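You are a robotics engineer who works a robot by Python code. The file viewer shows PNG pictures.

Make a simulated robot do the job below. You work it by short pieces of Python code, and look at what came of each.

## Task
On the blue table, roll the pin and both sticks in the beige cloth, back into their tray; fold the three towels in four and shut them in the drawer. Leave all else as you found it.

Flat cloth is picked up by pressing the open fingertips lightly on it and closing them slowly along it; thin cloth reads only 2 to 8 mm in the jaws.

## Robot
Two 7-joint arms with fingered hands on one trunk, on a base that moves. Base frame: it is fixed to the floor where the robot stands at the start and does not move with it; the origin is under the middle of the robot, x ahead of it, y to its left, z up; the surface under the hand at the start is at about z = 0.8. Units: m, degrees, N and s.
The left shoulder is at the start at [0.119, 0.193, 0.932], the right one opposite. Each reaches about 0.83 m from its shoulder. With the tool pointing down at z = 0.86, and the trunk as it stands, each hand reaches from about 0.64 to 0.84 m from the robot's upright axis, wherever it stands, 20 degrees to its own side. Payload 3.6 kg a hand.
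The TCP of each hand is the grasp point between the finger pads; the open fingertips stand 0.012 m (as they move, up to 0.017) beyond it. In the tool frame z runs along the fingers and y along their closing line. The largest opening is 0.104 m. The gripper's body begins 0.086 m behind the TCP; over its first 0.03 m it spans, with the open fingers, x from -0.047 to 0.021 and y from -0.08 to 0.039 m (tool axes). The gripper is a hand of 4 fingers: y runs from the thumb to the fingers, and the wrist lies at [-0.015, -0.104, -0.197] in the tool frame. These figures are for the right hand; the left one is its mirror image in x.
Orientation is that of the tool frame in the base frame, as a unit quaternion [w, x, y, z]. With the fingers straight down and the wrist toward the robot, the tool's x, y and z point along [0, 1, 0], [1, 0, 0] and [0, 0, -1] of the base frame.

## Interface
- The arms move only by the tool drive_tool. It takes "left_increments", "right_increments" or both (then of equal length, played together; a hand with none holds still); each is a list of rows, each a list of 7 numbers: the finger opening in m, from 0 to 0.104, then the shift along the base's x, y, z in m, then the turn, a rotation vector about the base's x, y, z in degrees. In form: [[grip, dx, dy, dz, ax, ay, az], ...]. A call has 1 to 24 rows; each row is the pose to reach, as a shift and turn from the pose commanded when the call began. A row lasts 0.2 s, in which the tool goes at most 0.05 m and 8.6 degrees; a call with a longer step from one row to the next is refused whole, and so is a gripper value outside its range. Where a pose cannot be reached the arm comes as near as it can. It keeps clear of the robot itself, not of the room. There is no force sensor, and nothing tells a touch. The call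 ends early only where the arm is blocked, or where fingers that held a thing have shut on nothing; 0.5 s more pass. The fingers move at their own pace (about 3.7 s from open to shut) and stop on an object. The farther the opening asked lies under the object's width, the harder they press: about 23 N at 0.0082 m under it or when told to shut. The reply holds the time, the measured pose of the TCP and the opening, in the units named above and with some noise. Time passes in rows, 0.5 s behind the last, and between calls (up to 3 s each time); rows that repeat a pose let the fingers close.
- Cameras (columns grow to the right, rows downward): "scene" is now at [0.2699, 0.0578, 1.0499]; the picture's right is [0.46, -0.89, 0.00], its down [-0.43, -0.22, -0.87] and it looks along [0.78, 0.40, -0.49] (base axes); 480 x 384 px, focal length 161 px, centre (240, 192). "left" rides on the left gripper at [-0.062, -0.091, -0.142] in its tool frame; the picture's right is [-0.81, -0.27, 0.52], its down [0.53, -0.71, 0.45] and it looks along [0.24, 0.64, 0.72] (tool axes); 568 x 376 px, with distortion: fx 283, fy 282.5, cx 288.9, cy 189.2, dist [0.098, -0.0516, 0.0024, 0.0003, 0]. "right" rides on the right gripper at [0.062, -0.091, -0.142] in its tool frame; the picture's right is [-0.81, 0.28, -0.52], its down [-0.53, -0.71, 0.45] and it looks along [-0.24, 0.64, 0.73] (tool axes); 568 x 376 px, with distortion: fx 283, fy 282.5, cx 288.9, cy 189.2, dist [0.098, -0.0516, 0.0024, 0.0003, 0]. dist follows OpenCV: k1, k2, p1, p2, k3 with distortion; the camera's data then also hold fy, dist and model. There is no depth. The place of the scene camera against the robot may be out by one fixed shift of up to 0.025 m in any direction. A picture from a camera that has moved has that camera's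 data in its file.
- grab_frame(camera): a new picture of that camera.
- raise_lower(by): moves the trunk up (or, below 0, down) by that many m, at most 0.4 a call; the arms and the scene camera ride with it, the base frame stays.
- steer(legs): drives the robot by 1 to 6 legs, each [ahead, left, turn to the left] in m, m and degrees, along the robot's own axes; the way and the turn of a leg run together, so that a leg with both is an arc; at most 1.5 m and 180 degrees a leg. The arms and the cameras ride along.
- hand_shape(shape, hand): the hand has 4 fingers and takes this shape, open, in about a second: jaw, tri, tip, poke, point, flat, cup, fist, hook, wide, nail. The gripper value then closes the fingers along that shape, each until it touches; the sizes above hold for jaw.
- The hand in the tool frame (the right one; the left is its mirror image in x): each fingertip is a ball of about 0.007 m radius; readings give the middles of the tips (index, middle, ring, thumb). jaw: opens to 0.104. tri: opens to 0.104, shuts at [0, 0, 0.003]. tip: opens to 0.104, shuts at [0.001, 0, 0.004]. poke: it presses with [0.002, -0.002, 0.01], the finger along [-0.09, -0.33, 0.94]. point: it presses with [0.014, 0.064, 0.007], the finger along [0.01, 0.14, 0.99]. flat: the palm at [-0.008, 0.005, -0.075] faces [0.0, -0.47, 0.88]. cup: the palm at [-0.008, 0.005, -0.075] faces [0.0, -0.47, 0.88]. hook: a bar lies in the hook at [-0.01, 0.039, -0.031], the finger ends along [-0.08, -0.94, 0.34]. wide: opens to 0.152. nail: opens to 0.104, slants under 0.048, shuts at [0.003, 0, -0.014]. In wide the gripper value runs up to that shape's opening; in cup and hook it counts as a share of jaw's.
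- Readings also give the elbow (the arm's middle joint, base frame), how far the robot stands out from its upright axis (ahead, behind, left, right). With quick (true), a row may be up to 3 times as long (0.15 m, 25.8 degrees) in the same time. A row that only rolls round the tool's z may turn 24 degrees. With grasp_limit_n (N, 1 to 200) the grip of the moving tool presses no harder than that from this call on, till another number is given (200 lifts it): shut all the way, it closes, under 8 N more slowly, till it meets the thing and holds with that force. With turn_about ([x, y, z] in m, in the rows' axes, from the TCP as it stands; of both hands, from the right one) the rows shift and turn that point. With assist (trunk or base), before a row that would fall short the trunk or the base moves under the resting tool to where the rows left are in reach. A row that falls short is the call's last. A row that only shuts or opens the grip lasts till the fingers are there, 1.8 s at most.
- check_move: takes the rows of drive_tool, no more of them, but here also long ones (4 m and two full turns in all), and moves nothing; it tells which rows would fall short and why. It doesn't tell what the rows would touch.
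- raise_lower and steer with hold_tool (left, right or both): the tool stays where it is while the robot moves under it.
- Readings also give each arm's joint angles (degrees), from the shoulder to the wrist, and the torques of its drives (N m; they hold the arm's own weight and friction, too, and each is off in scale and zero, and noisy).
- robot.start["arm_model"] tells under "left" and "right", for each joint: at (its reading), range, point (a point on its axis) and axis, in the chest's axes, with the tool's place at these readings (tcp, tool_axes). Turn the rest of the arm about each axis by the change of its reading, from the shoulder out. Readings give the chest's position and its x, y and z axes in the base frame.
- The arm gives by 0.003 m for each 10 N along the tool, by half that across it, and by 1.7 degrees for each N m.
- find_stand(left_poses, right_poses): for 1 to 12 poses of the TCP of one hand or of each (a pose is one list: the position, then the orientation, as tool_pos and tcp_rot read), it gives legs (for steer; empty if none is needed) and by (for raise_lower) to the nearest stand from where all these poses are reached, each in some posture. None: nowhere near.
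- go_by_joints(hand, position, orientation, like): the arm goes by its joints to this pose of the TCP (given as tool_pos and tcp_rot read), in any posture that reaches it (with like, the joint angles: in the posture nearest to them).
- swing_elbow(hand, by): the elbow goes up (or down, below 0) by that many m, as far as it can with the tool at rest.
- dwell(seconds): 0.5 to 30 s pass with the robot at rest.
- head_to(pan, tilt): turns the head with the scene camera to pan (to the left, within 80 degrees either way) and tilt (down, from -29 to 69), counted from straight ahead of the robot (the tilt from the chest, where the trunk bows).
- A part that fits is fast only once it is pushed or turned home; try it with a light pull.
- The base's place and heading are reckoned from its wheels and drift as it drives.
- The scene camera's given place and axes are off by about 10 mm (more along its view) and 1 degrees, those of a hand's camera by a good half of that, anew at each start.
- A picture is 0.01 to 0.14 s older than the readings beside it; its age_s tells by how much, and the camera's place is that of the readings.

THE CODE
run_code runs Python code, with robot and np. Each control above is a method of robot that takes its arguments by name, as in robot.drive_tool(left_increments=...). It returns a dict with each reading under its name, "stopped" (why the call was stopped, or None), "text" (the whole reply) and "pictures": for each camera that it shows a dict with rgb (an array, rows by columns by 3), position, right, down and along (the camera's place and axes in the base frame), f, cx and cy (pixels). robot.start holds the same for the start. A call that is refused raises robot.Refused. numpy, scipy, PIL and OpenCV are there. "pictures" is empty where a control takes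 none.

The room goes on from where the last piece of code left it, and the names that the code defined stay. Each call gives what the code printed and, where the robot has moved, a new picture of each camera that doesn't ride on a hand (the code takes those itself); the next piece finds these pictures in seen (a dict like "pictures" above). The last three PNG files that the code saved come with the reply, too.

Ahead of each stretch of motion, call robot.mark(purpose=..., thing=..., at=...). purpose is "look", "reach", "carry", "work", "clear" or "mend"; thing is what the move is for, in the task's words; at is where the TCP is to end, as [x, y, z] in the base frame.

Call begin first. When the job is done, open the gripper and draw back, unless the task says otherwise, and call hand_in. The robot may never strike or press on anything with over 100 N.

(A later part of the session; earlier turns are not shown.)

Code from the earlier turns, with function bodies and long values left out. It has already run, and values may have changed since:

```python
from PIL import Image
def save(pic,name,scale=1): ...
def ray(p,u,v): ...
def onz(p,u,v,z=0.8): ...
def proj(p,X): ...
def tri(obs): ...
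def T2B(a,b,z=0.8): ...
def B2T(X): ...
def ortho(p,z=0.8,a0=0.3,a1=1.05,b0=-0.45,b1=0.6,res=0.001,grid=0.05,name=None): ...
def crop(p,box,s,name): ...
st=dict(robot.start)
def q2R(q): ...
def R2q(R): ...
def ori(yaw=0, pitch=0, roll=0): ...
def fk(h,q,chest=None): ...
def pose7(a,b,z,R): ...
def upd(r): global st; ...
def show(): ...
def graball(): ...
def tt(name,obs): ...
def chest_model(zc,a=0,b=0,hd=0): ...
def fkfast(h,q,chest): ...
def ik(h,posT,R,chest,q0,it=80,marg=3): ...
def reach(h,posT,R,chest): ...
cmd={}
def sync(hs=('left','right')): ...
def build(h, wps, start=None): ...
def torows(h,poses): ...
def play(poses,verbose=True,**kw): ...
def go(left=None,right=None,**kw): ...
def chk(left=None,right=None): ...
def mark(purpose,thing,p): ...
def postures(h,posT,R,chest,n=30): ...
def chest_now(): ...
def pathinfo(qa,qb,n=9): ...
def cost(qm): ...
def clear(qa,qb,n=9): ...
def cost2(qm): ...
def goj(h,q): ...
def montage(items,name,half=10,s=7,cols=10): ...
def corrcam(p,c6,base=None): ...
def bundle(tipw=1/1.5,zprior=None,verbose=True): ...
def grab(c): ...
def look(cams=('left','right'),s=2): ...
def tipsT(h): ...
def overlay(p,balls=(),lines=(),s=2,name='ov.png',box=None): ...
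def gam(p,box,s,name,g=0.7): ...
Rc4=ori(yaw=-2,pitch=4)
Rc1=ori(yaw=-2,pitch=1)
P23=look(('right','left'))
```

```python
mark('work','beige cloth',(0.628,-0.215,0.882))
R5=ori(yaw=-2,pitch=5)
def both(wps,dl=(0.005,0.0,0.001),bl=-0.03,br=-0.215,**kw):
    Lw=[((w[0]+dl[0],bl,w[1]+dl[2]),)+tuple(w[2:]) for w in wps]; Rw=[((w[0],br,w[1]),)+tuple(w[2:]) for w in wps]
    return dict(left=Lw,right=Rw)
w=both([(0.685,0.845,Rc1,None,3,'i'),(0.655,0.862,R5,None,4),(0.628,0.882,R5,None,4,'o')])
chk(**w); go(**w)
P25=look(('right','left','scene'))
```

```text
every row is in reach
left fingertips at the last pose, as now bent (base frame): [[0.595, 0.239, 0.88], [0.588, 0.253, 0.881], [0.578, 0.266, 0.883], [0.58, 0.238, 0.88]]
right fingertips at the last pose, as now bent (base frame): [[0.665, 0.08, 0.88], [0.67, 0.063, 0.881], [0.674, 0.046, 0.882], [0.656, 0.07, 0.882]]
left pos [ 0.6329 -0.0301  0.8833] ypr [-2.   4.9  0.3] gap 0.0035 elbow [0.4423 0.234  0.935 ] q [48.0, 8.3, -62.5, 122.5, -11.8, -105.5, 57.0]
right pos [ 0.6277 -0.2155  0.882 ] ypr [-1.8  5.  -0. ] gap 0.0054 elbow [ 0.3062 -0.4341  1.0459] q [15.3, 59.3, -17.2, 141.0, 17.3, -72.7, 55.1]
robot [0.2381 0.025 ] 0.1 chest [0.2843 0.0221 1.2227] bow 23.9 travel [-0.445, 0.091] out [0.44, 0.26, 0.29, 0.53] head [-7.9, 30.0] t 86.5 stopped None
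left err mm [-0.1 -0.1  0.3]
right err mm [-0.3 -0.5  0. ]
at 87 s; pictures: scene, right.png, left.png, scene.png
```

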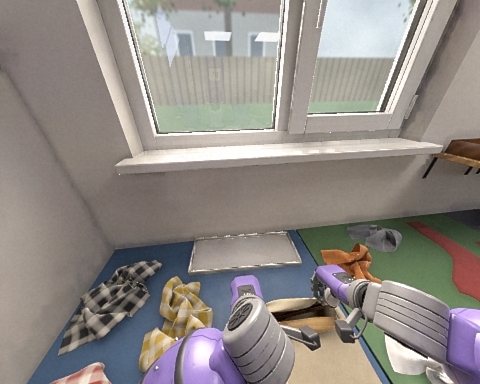

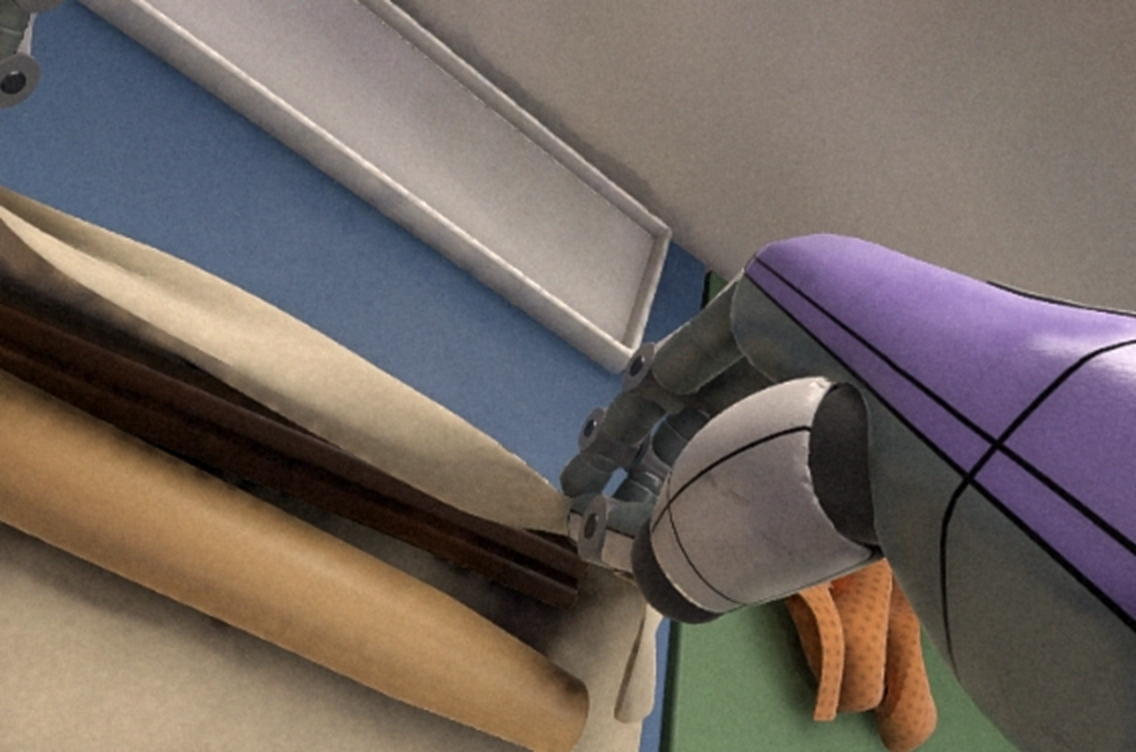

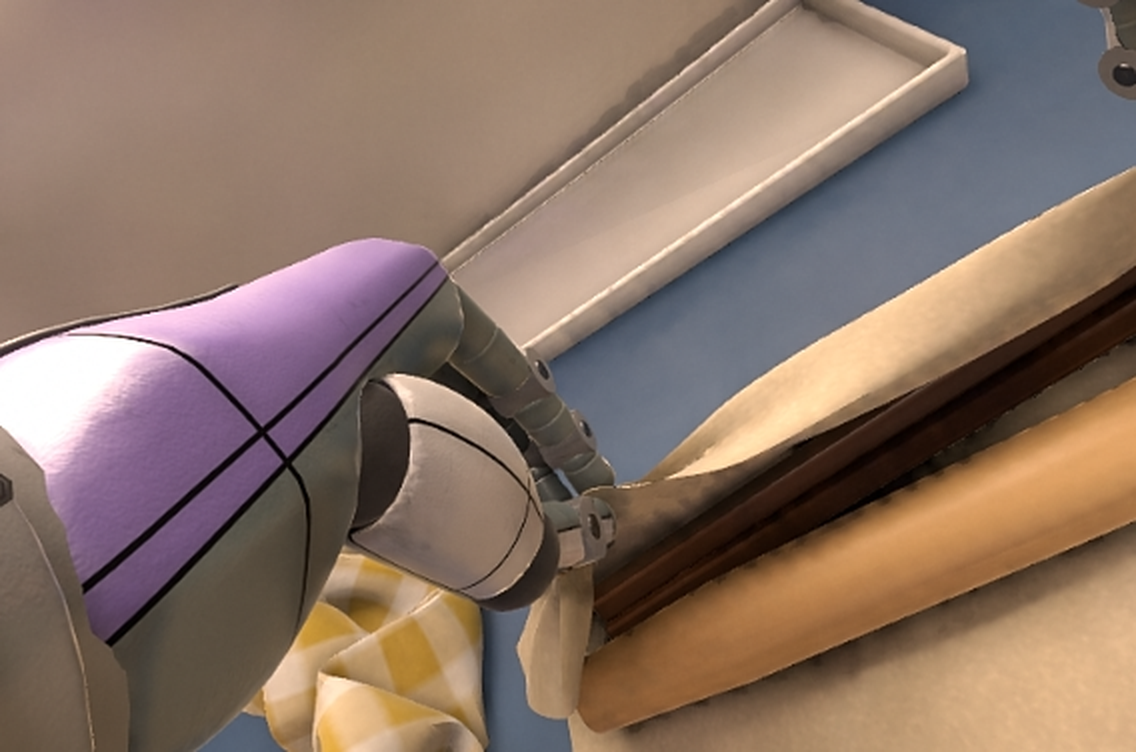

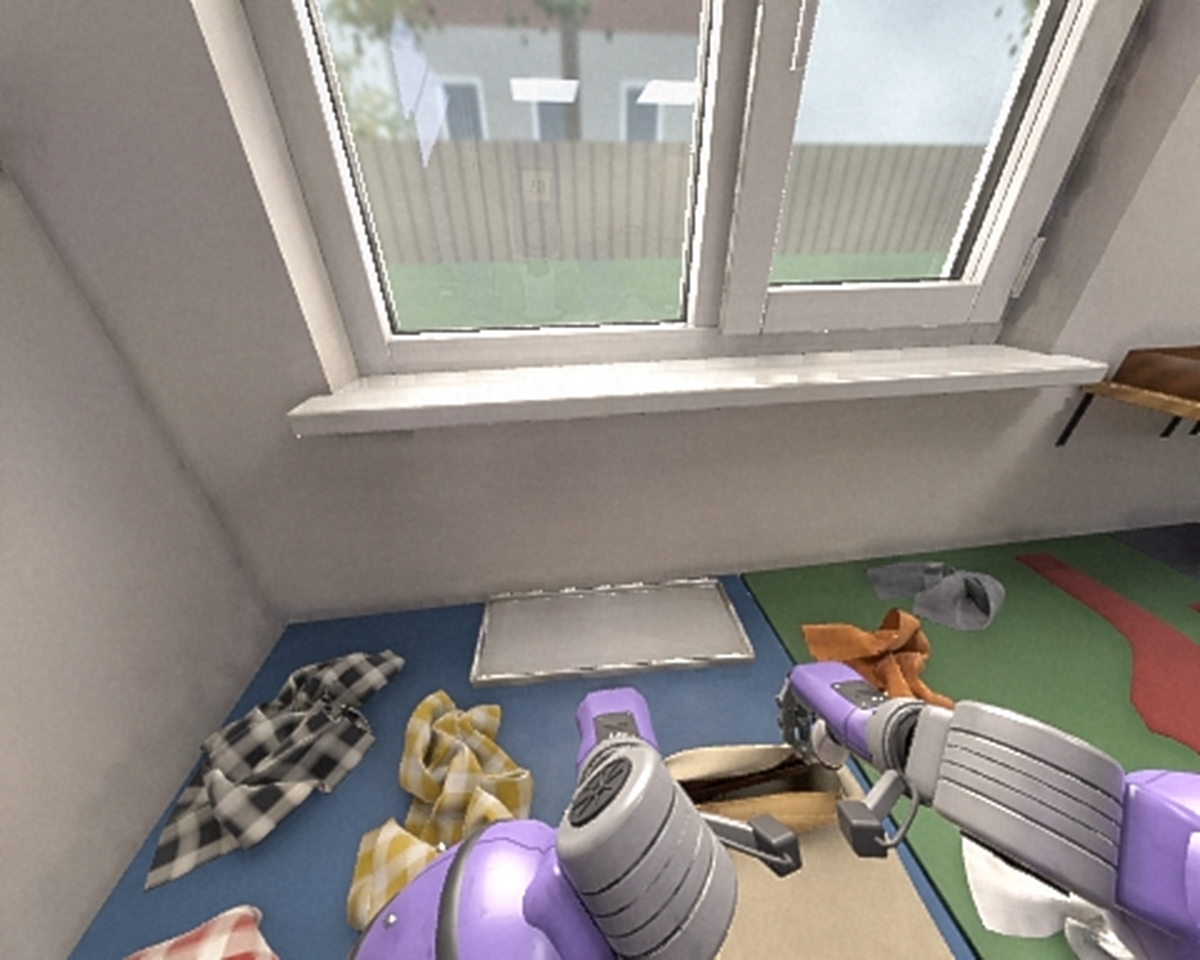

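```python
r=upd(robot.steer(legs=[[-0.16,0,0],[-0.05,-0.12,0]],hold_tool='both'));show();sync()
robot.mark(purpose='look',thing='beige cloth',at=[float(x) for x in st['right_tool_pos']])
r=upd(robot.head_to(pan=0,tilt=50));
P26=look(('right','left','scene'))
```

```text
left pos [ 0.6325 -0.0341  0.8835] ypr [-2.   5.2 -0.1] gap 0.0035 elbow [0.3001 0.1679 0.993 ] q [63.0, 17.9, -42.8, 93.2, 12.2, -77.8, 40.8]
right pos [ 0.6273 -0.219   0.8823] ypr [-1.8  5.  -0. ] gap 0.0054 elbow [ 0.2848 -0.3997  0.99  ] q [59.7, 23.0, -38.6, 97.0, 13.1, -78.5, 40.7]
robot [ 0.0325 -0.1022] 0.1 chest [ 0.0747 -0.1017  1.2228] bow 23.9 travel [-0.445, 0.091] out [0.64, 0.26, 0.34, 0.37] head [-7.9, 30.0] t 94.1 stopped None
at 95 s; pictures: scene, right.png, left.png, scene.png
```

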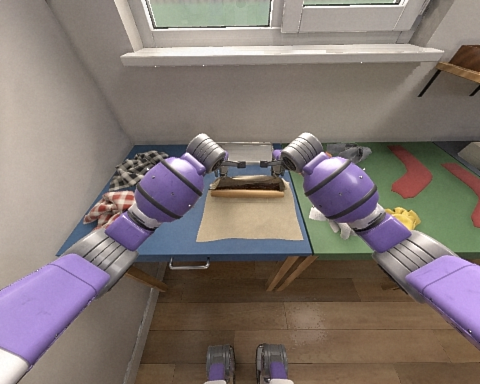

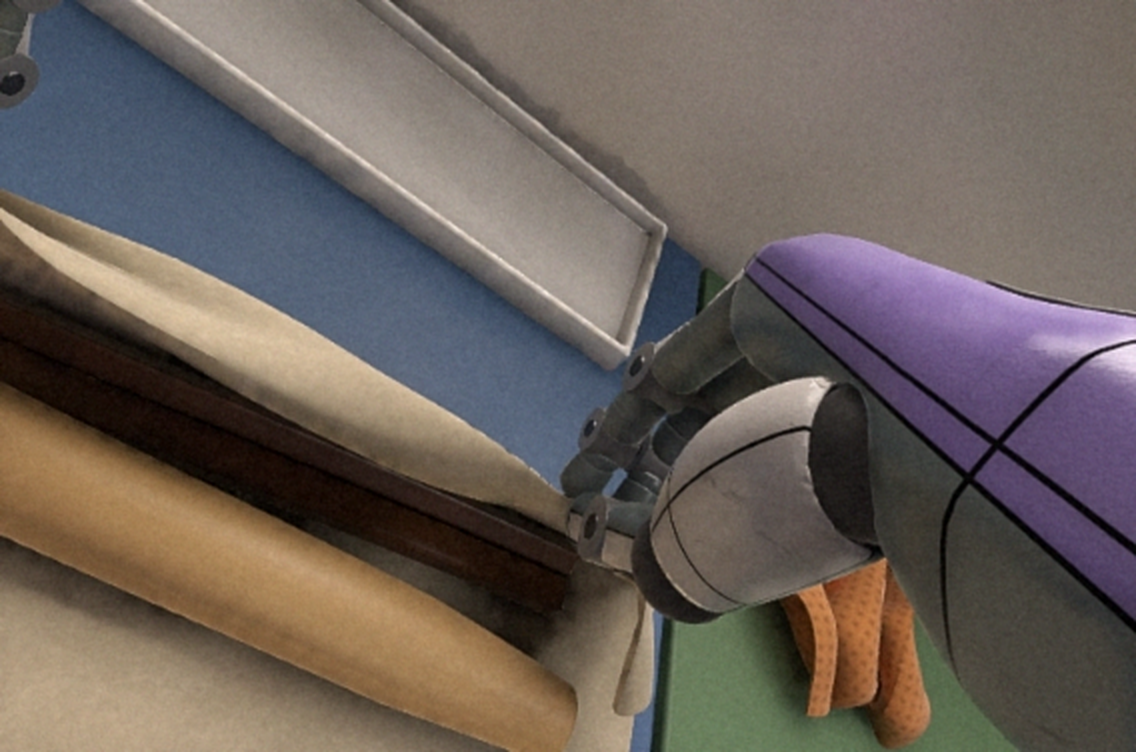

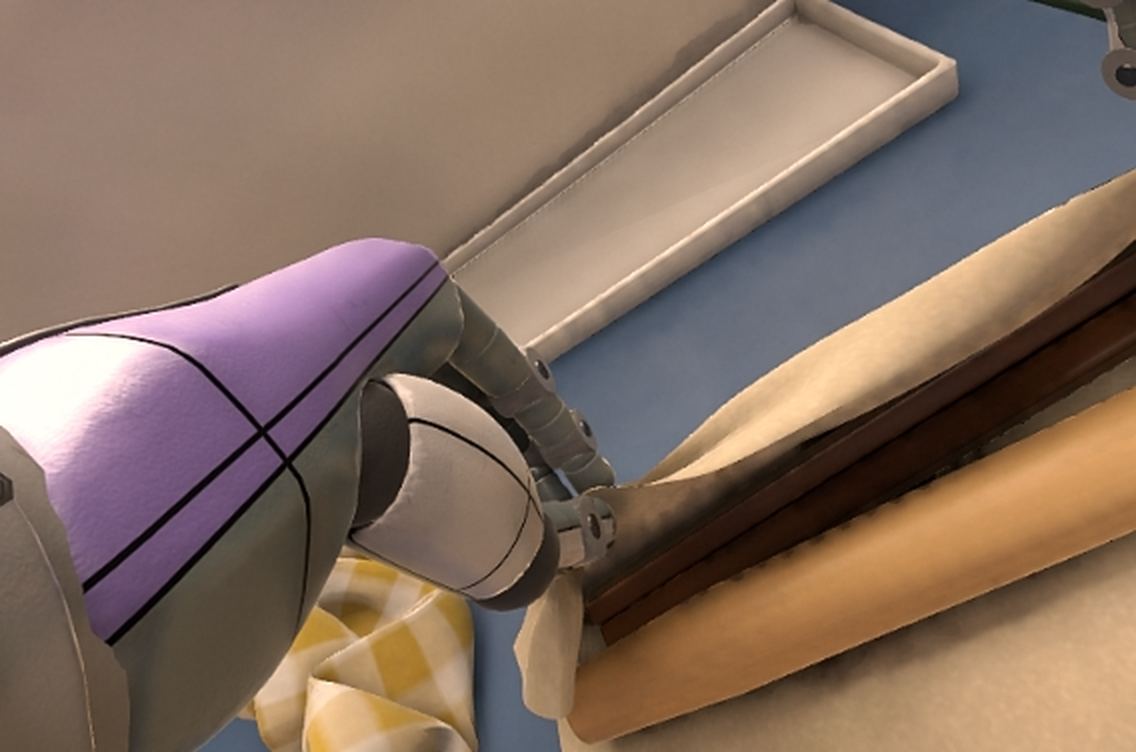

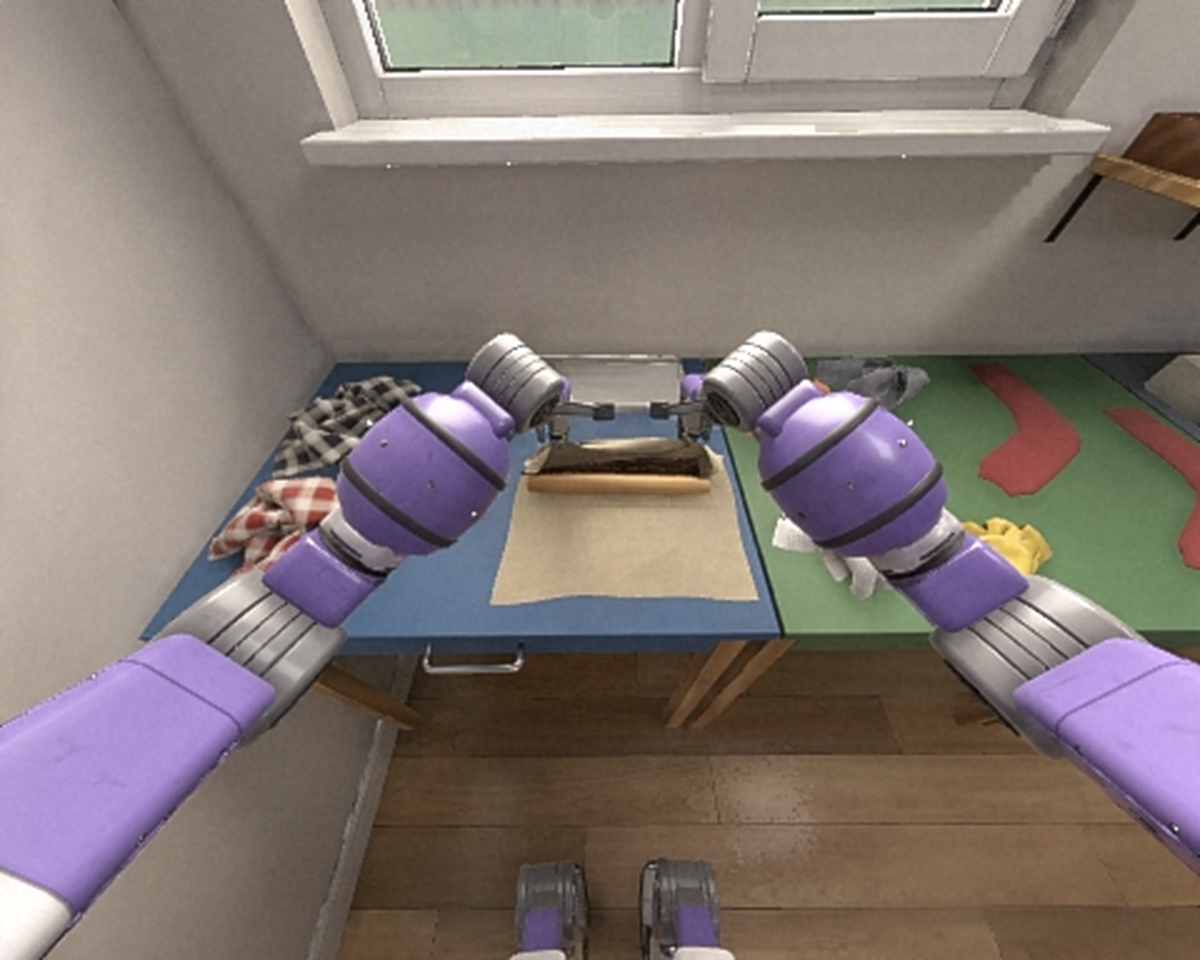

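```python
l,r_,s=P26['left'],P26['right'],P26['scene']
print('pin L',B2T(onz(l,585/2,705/2,0.817)),'pin R',B2T(onz(r_,560/2,725/2,0.817)),'scene',B2T(onz(s,528/2.5,484/2.5,0.817)),B2T(onz(s,710/2.5,486/2.5,0.817)))
print('near corners',B2T(onz(s,491/2.5,604/2.5,0.8)),B2T(onz(s,758/2.5,600/2.5,0.8)),'table corner',B2T(onz(s,779/2.5,634/2.5,0.798)))
a=ortho(l,z=0.817,a0=0.52,a1=0.72,b0=-0.34,b1=0.08,res=0.0004,grid=0.02)
b=ortho(r_,z=0.817,a0=0.52,a1=0.72,b0=-0.34,b1=0.08,res=0.0004,grid=0.02)
Image.fromarray((255*(np.vstack([a,b])/255)**0.7).astype(np.uint8)).save('o.png')
gam(s,(190,160,310,250),10,'z.png');
```

```text
pin L [0.6059 0.0172 0.817 ] pin R [ 0.591  -0.2567  0.817 ] scene [0.6047 0.0185 0.817 ] [ 0.5915 -0.2611  0.817 ]
near corners [0.4194 0.0508 0.8   ] [ 0.4158 -0.2913  0.8   ] table corner [ 0.3731 -0.3057  0.798 ]
at 95 s; pictures: o.png, z.png
```

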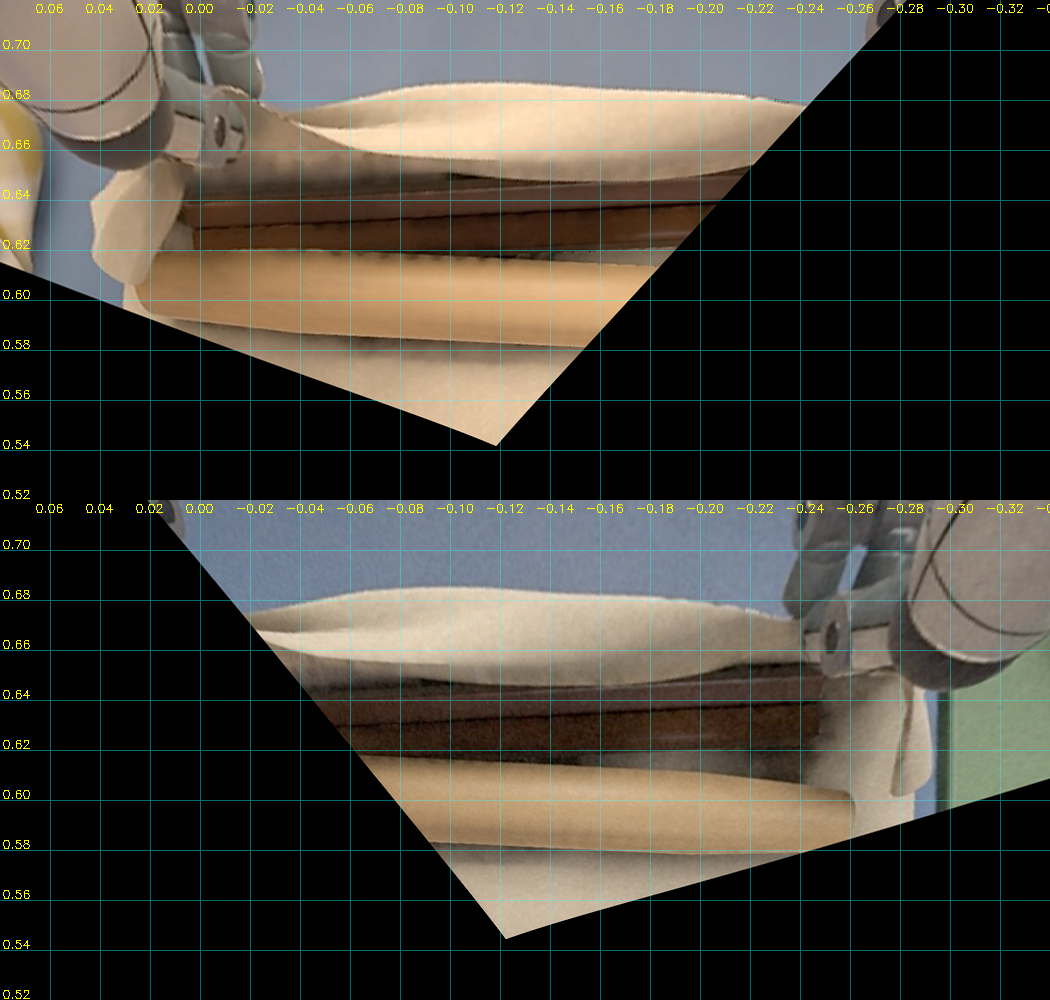

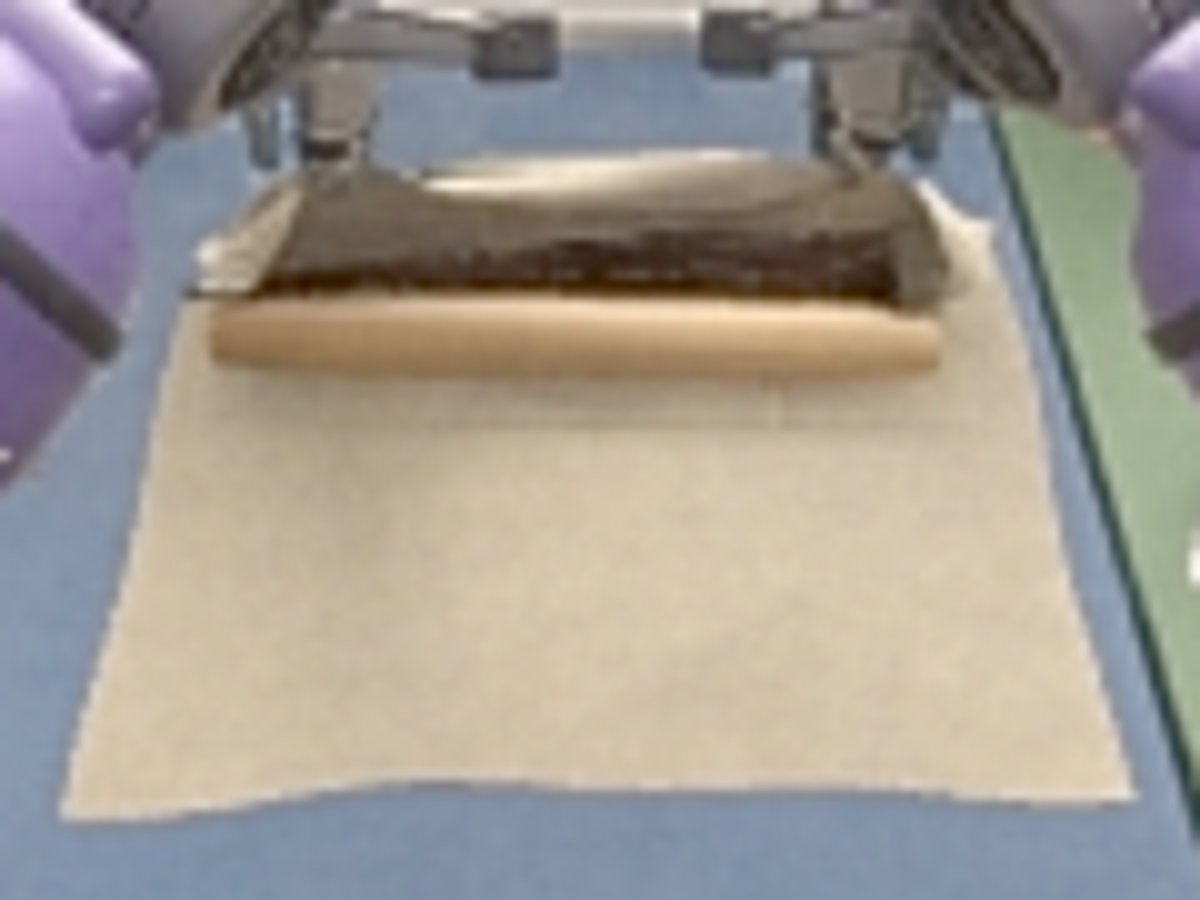

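```python
mark('work','beige cloth',(0.55,-0.219,0.826))
def O(p): return ori(yaw=-2,pitch=p)
w=both([(0.603,0.876,O(12),None,3,'i'),(0.577,0.86,O(20),None,3),(0.559,0.841,O(26),None,3),(0.552,0.826,O(28),None,3,'o')],bl=-0.034,br=-0.219,dl=(0.008,0,0.001))
chk(**w); go(**w)
P27=look(('right','left'));gam(grab('scene'),(190,160,310,250),10,'z.png');
```

```text
every row is in reach
left fingertips at the last pose, as now bent (base frame): [[0.531, 0.204, 0.827], [0.524, 0.218, 0.827], [0.513, 0.231, 0.828], [0.517, 0.204, 0.822]]
right fingertips at the last pose, as now bent (base frame): [[0.598, 0.044, 0.827], [0.603, 0.027, 0.827], [0.607, 0.01, 0.828], [0.589, 0.034, 0.824]]
left pos [ 0.5592 -0.035   0.8278] ypr [-2.  27.9  0.2] gap 0.0035 elbow [0.1824 0.2018 0.936 ] q [37.8, 24.7, -47.4, 108.3, -26.0, -58.3, 60.8]
right pos [ 0.5518 -0.2193  0.826 ] ypr [-1.7 28.   0.3] gap 0.0051 elbow [ 0.159  -0.4305  0.94  ] q [32.8, 29.2, -41.9, 111.7, -26.0, -57.1, 62.3]
robot [ 0.0325 -0.1024] 0.1 chest [ 0.0745 -0.1022  1.2228] bow 23.9 travel [-0.445, 0.091] out [0.56, 0.26, 0.38, 0.4] head [0.0, 50.0] t 98.1 stopped None
left err mm [-0.8 -1.   0.8]
right err mm [-0.2 -0.3  0. ]
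at 98 s; pictures: scene, right.png, left.png, z.png
```

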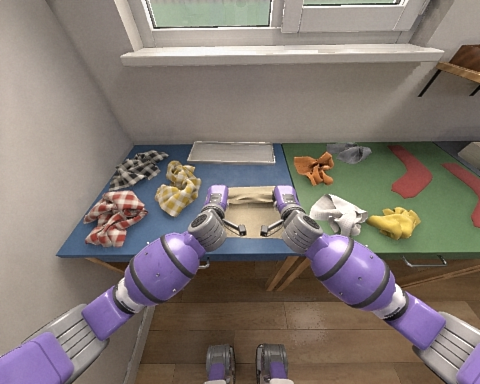

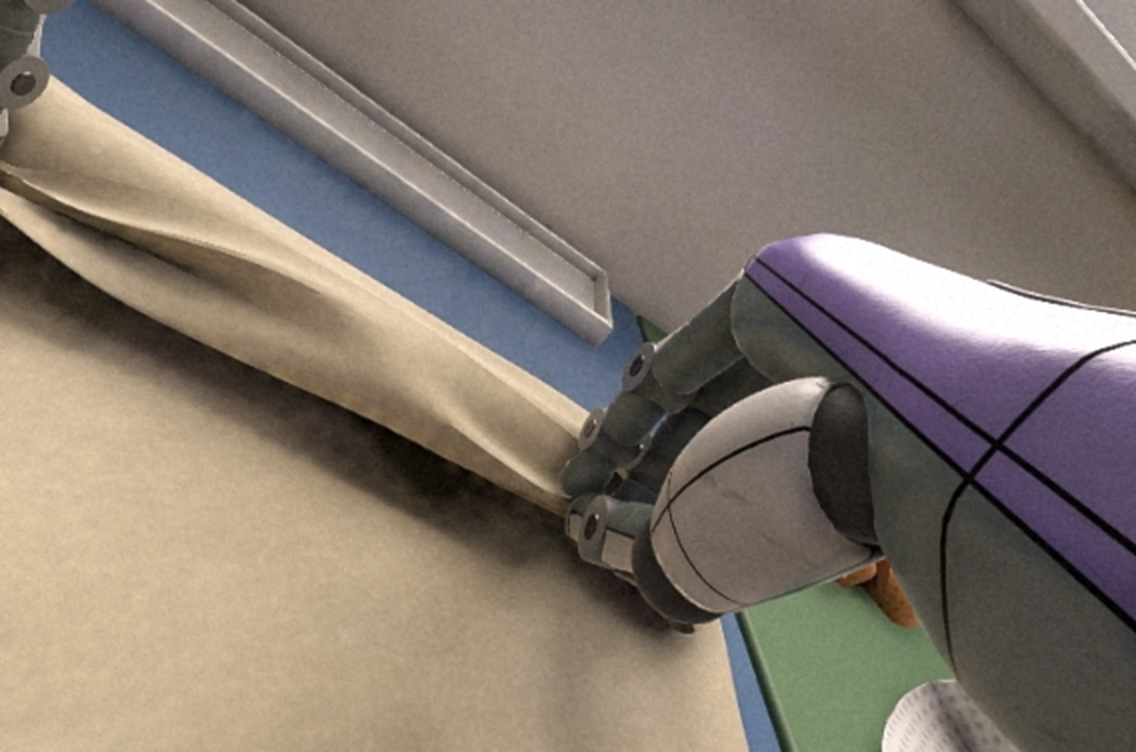

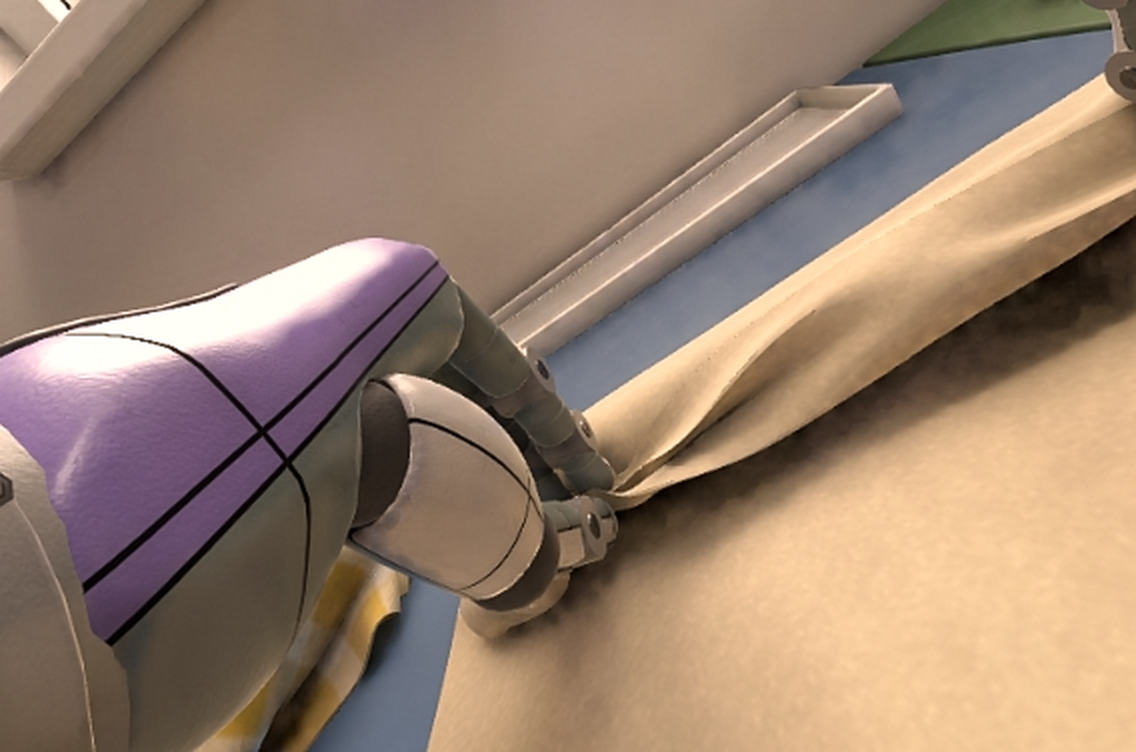

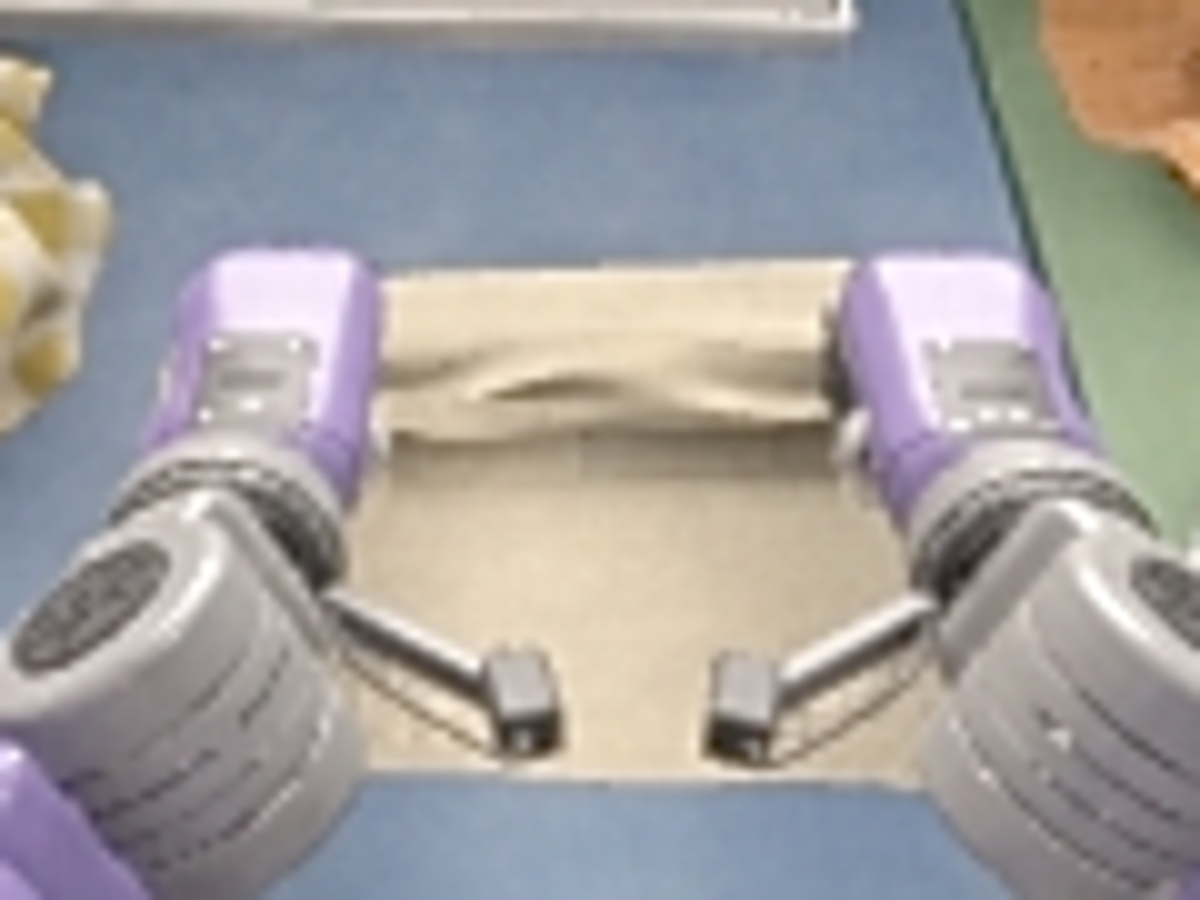

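```python
mark('clear','beige cloth',(0.56,-0.219,0.87))
w=both([(0.554,0.821,O(24),None,1),(0.543,0.823,O(22),0.028,4),(0.541,0.845,O(24),0.04,2),(0.565,0.875,O(28),0.05,3,'o')],bl=-0.034,br=-0.219,dl=(0.008,0,0.001))
go(**w,grasp_limit_n=200)
P28=look(('right','left'));gam(grab('scene'),(190,160,310,250),10,'z.png');
```

```text
left pos [ 0.5729 -0.0347  0.876 ] ypr [-2.  28.   0.2] gap 0.049 elbow [0.2061 0.2029 0.945 ] q [42.7, 25.0, -46.2, 113.3, -19.3, -64.6, 55.6]
right pos [ 0.5649 -0.2193  0.8747] ypr [-1.7 28.   0.2] gap 0.048 elbow [ 0.1823 -0.4348  0.949 ] q [37.9, 30.1, -40.9, 117.0, -18.7, -63.9, 57.0]
robot [ 0.0325 -0.1024] 0.1 chest [ 0.0749 -0.1022  1.2224] bow 23.9 travel [-0.445, 0.091] out [0.58, 0.26, 0.38, 0.41] head [0.0, 50.0] t 100.8 stopped None
left err mm [-0.1 -0.7  0. ]
right err mm [-0.1 -0.3 -0.3]
at 101 s; pictures: scene, right.png, left.png, z.png
```

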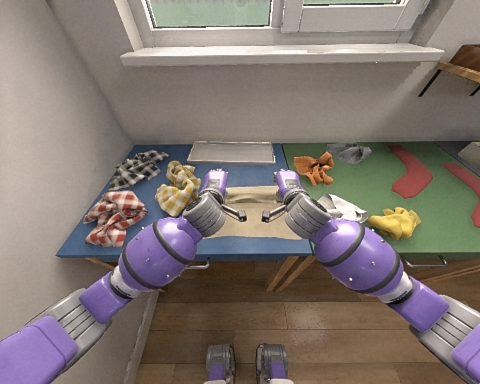

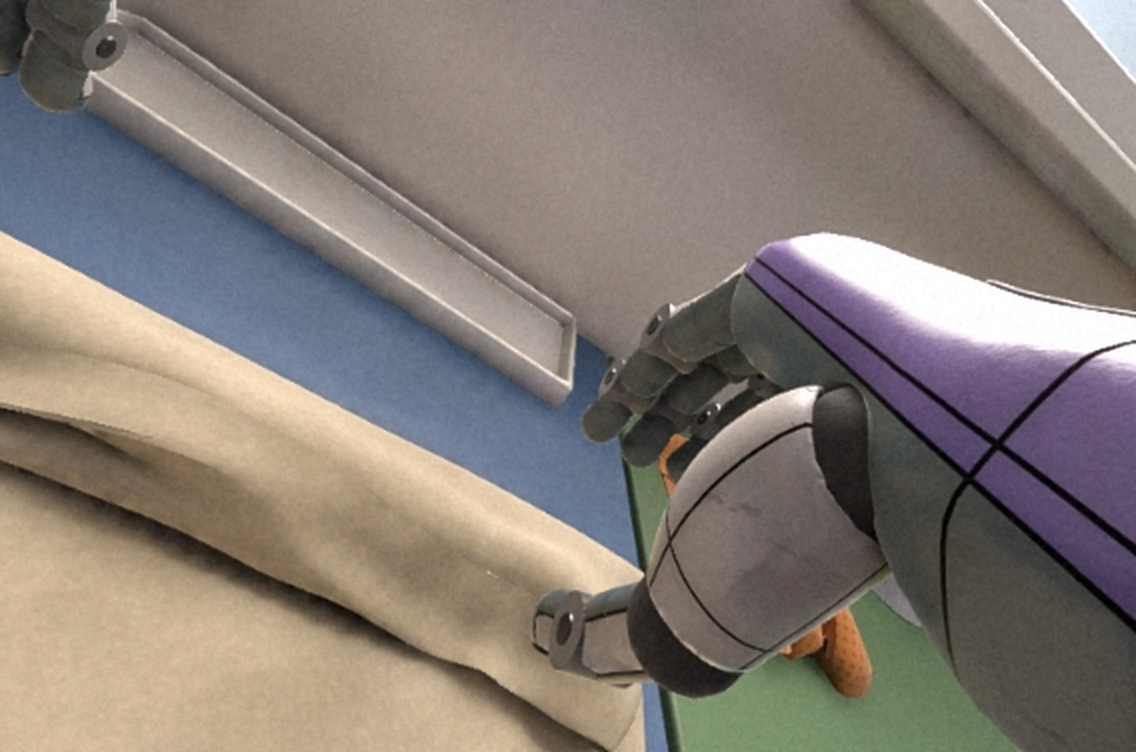

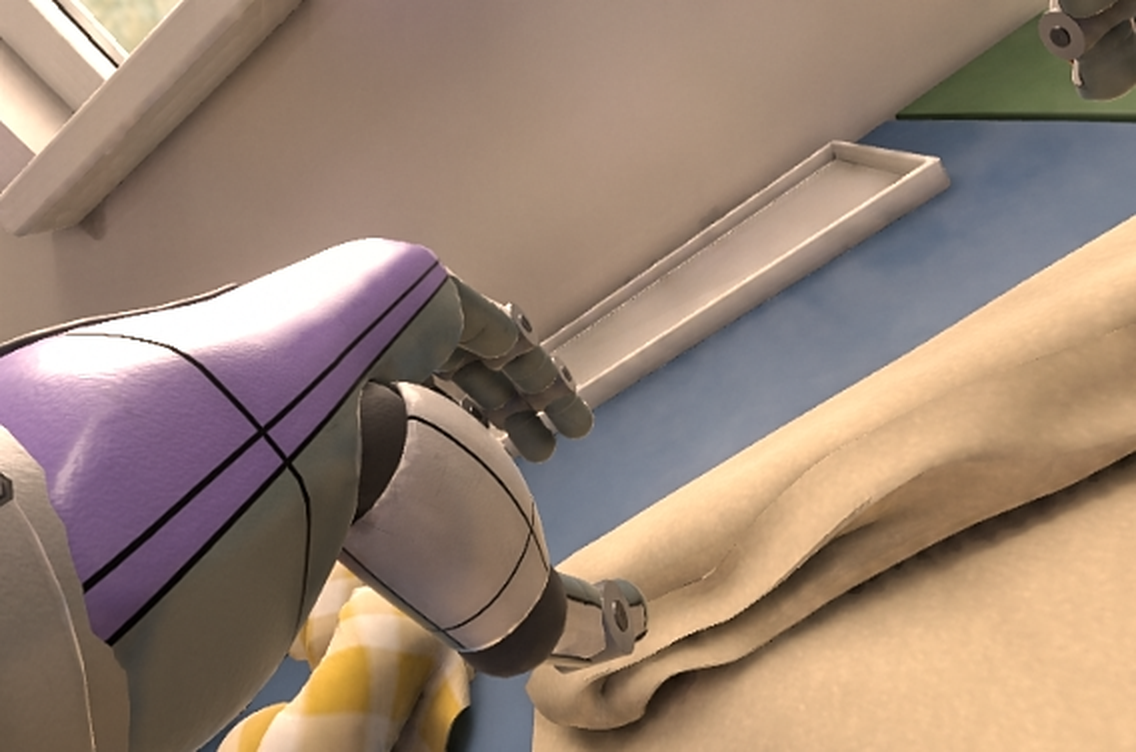

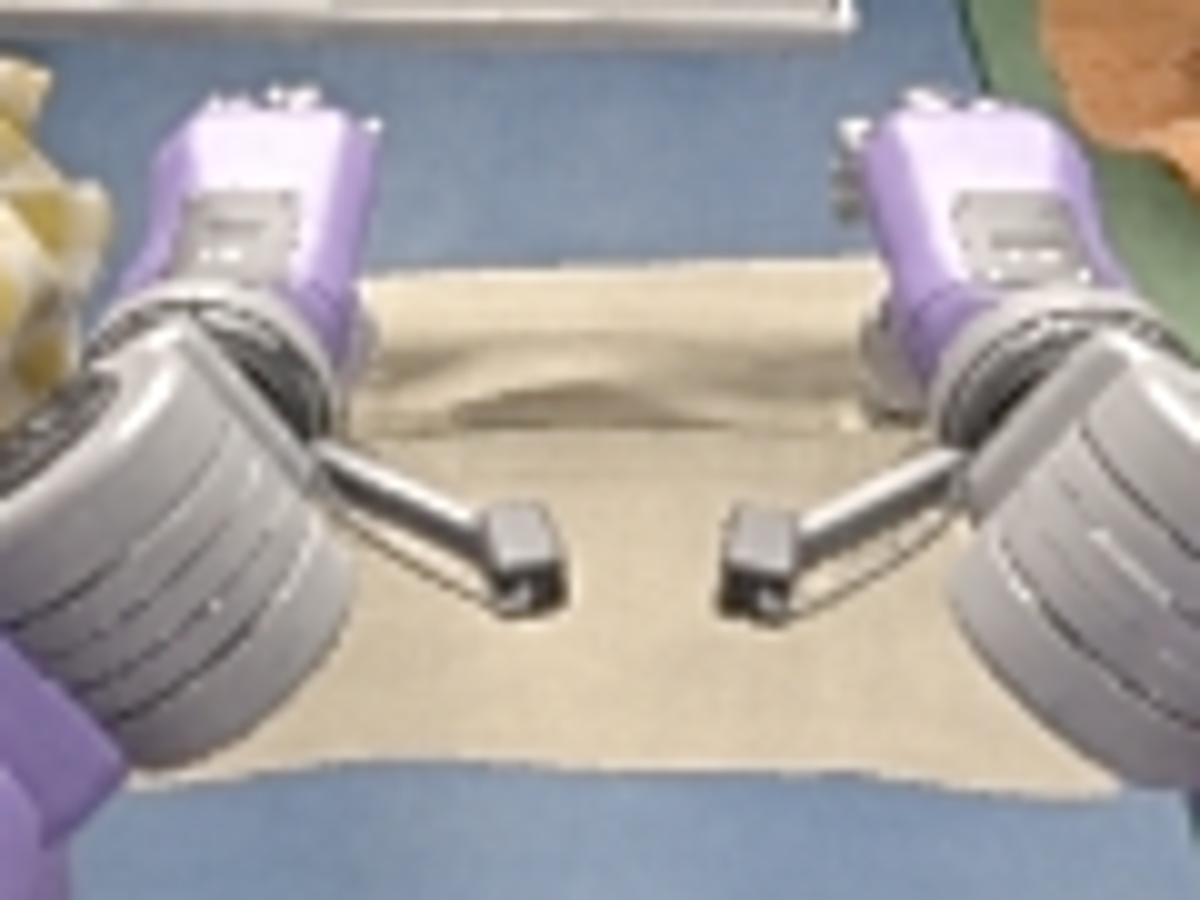

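```python
def lineplane(p,uv,b):
    # intersection in the (a,z) plane of a ray, for silhouettes parallel to b
    o,d=ray(p,*uv);o=B2T(o);d=B2T(d);return o,d
s=grab('scene')
for nm,p,uv in [('scene far',s,(190+62,160+26.5)),('right far',P28['right'],(150,198)),('left far',P28['left'],(450,180)),('scene front',s,(252,160+42.5)),('right front',P28['right'],(150,297)),('left front',P28['left'],(450,282))]:
    print(nm,[B2T(onz(p,*uv,z)).round(3).tolist() for z in (0.803,0.82,0.835)])
for hh in ['left','right']:
    r=upd(robot.hand_shape(shape='flat',hand=hh))
cmd['left'][2]=cmd['right'][2]=0.104
show();print(st['left_fingertips'],st['right_fingertips']);print(tipsT('left'),tipsT('right'))
P29=look(('right','left'));gam(grab('scene'),(190,150,310,240),10,'z.png');
```

```text
scene far [[0.649, -0.143, 0.803], [0.633, -0.141, 0.82], [0.62, -0.14, 0.835]]
right far [[0.649, -0.124, 0.803], [0.625, -0.127, 0.82], [0.604, -0.129, 0.835]]
left far [[0.656, -0.154, 0.803], [0.632, -0.148, 0.82], [0.611, -0.142, 0.835]]
scene front [[0.567, -0.138, 0.803], [0.555, -0.136, 0.82], [0.543, -0.135, 0.835]]
right front [[0.562, -0.162, 0.803], [0.547, -0.16, 0.82], [0.535, -0.159, 0.835]]
left front [[0.567, -0.102, 0.803], [0.553, -0.101, 0.82], [0.54, -0.1, 0.835]]
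left pos [ 0.5729 -0.0345  0.8759] ypr [-2.  28.   0.2] gap 0.096 elbow [0.2052 0.2033 0.945 ] q [42.7, 25.0, -46.2, 113.3, -19.3, -64.6, 55.6]
right pos [ 0.565  -0.2192  0.8749] ypr [-1.7 28.   0.3] gap 0.096 elbow [ 0.1823 -0.4348  0.948 ] q [37.9, 30.1, -40.9, 117.0, -18.7, -63.9, 57.0]
robot [ 0.0325 -0.1024] 0.1 chest [ 0.0748 -0.1022  1.2225] bow 23.9 travel [-0.445, 0.091] out [0.63, 0.26, 0.38, 0.41] head [0.0, 50.0] t 102.6 stopped None
[[-0.0114, 0.0966, -0.0236], [0.0109, 0.106, -0.0189], [0.0331, 0.0981, -0.0239], [-0.0417, 0.0558, -0.0464]] [[0.0112, 0.0949, -0.0219], [-0.0116, 0.0998, -0.0127], [-0.0318, 0.0956, -0.021], [0.0464, 0.0545, -0.0458]]
[[ 0.6466 -0.0488  0.9421]
 [ 0.6579 -0.0269  0.9424]
 [ 0.6493 -0.0044  0.9432]
 [ 0.5989 -0.0774  0.9429]] [[ 0.6388 -0.2105  0.9388]
 [ 0.6468 -0.2335  0.9329]
 [ 0.6386 -0.2535  0.9381]
 [ 0.593  -0.1739  0.9411]]
at 103 s; pictures: scene, right.png, left.png, z.png
```

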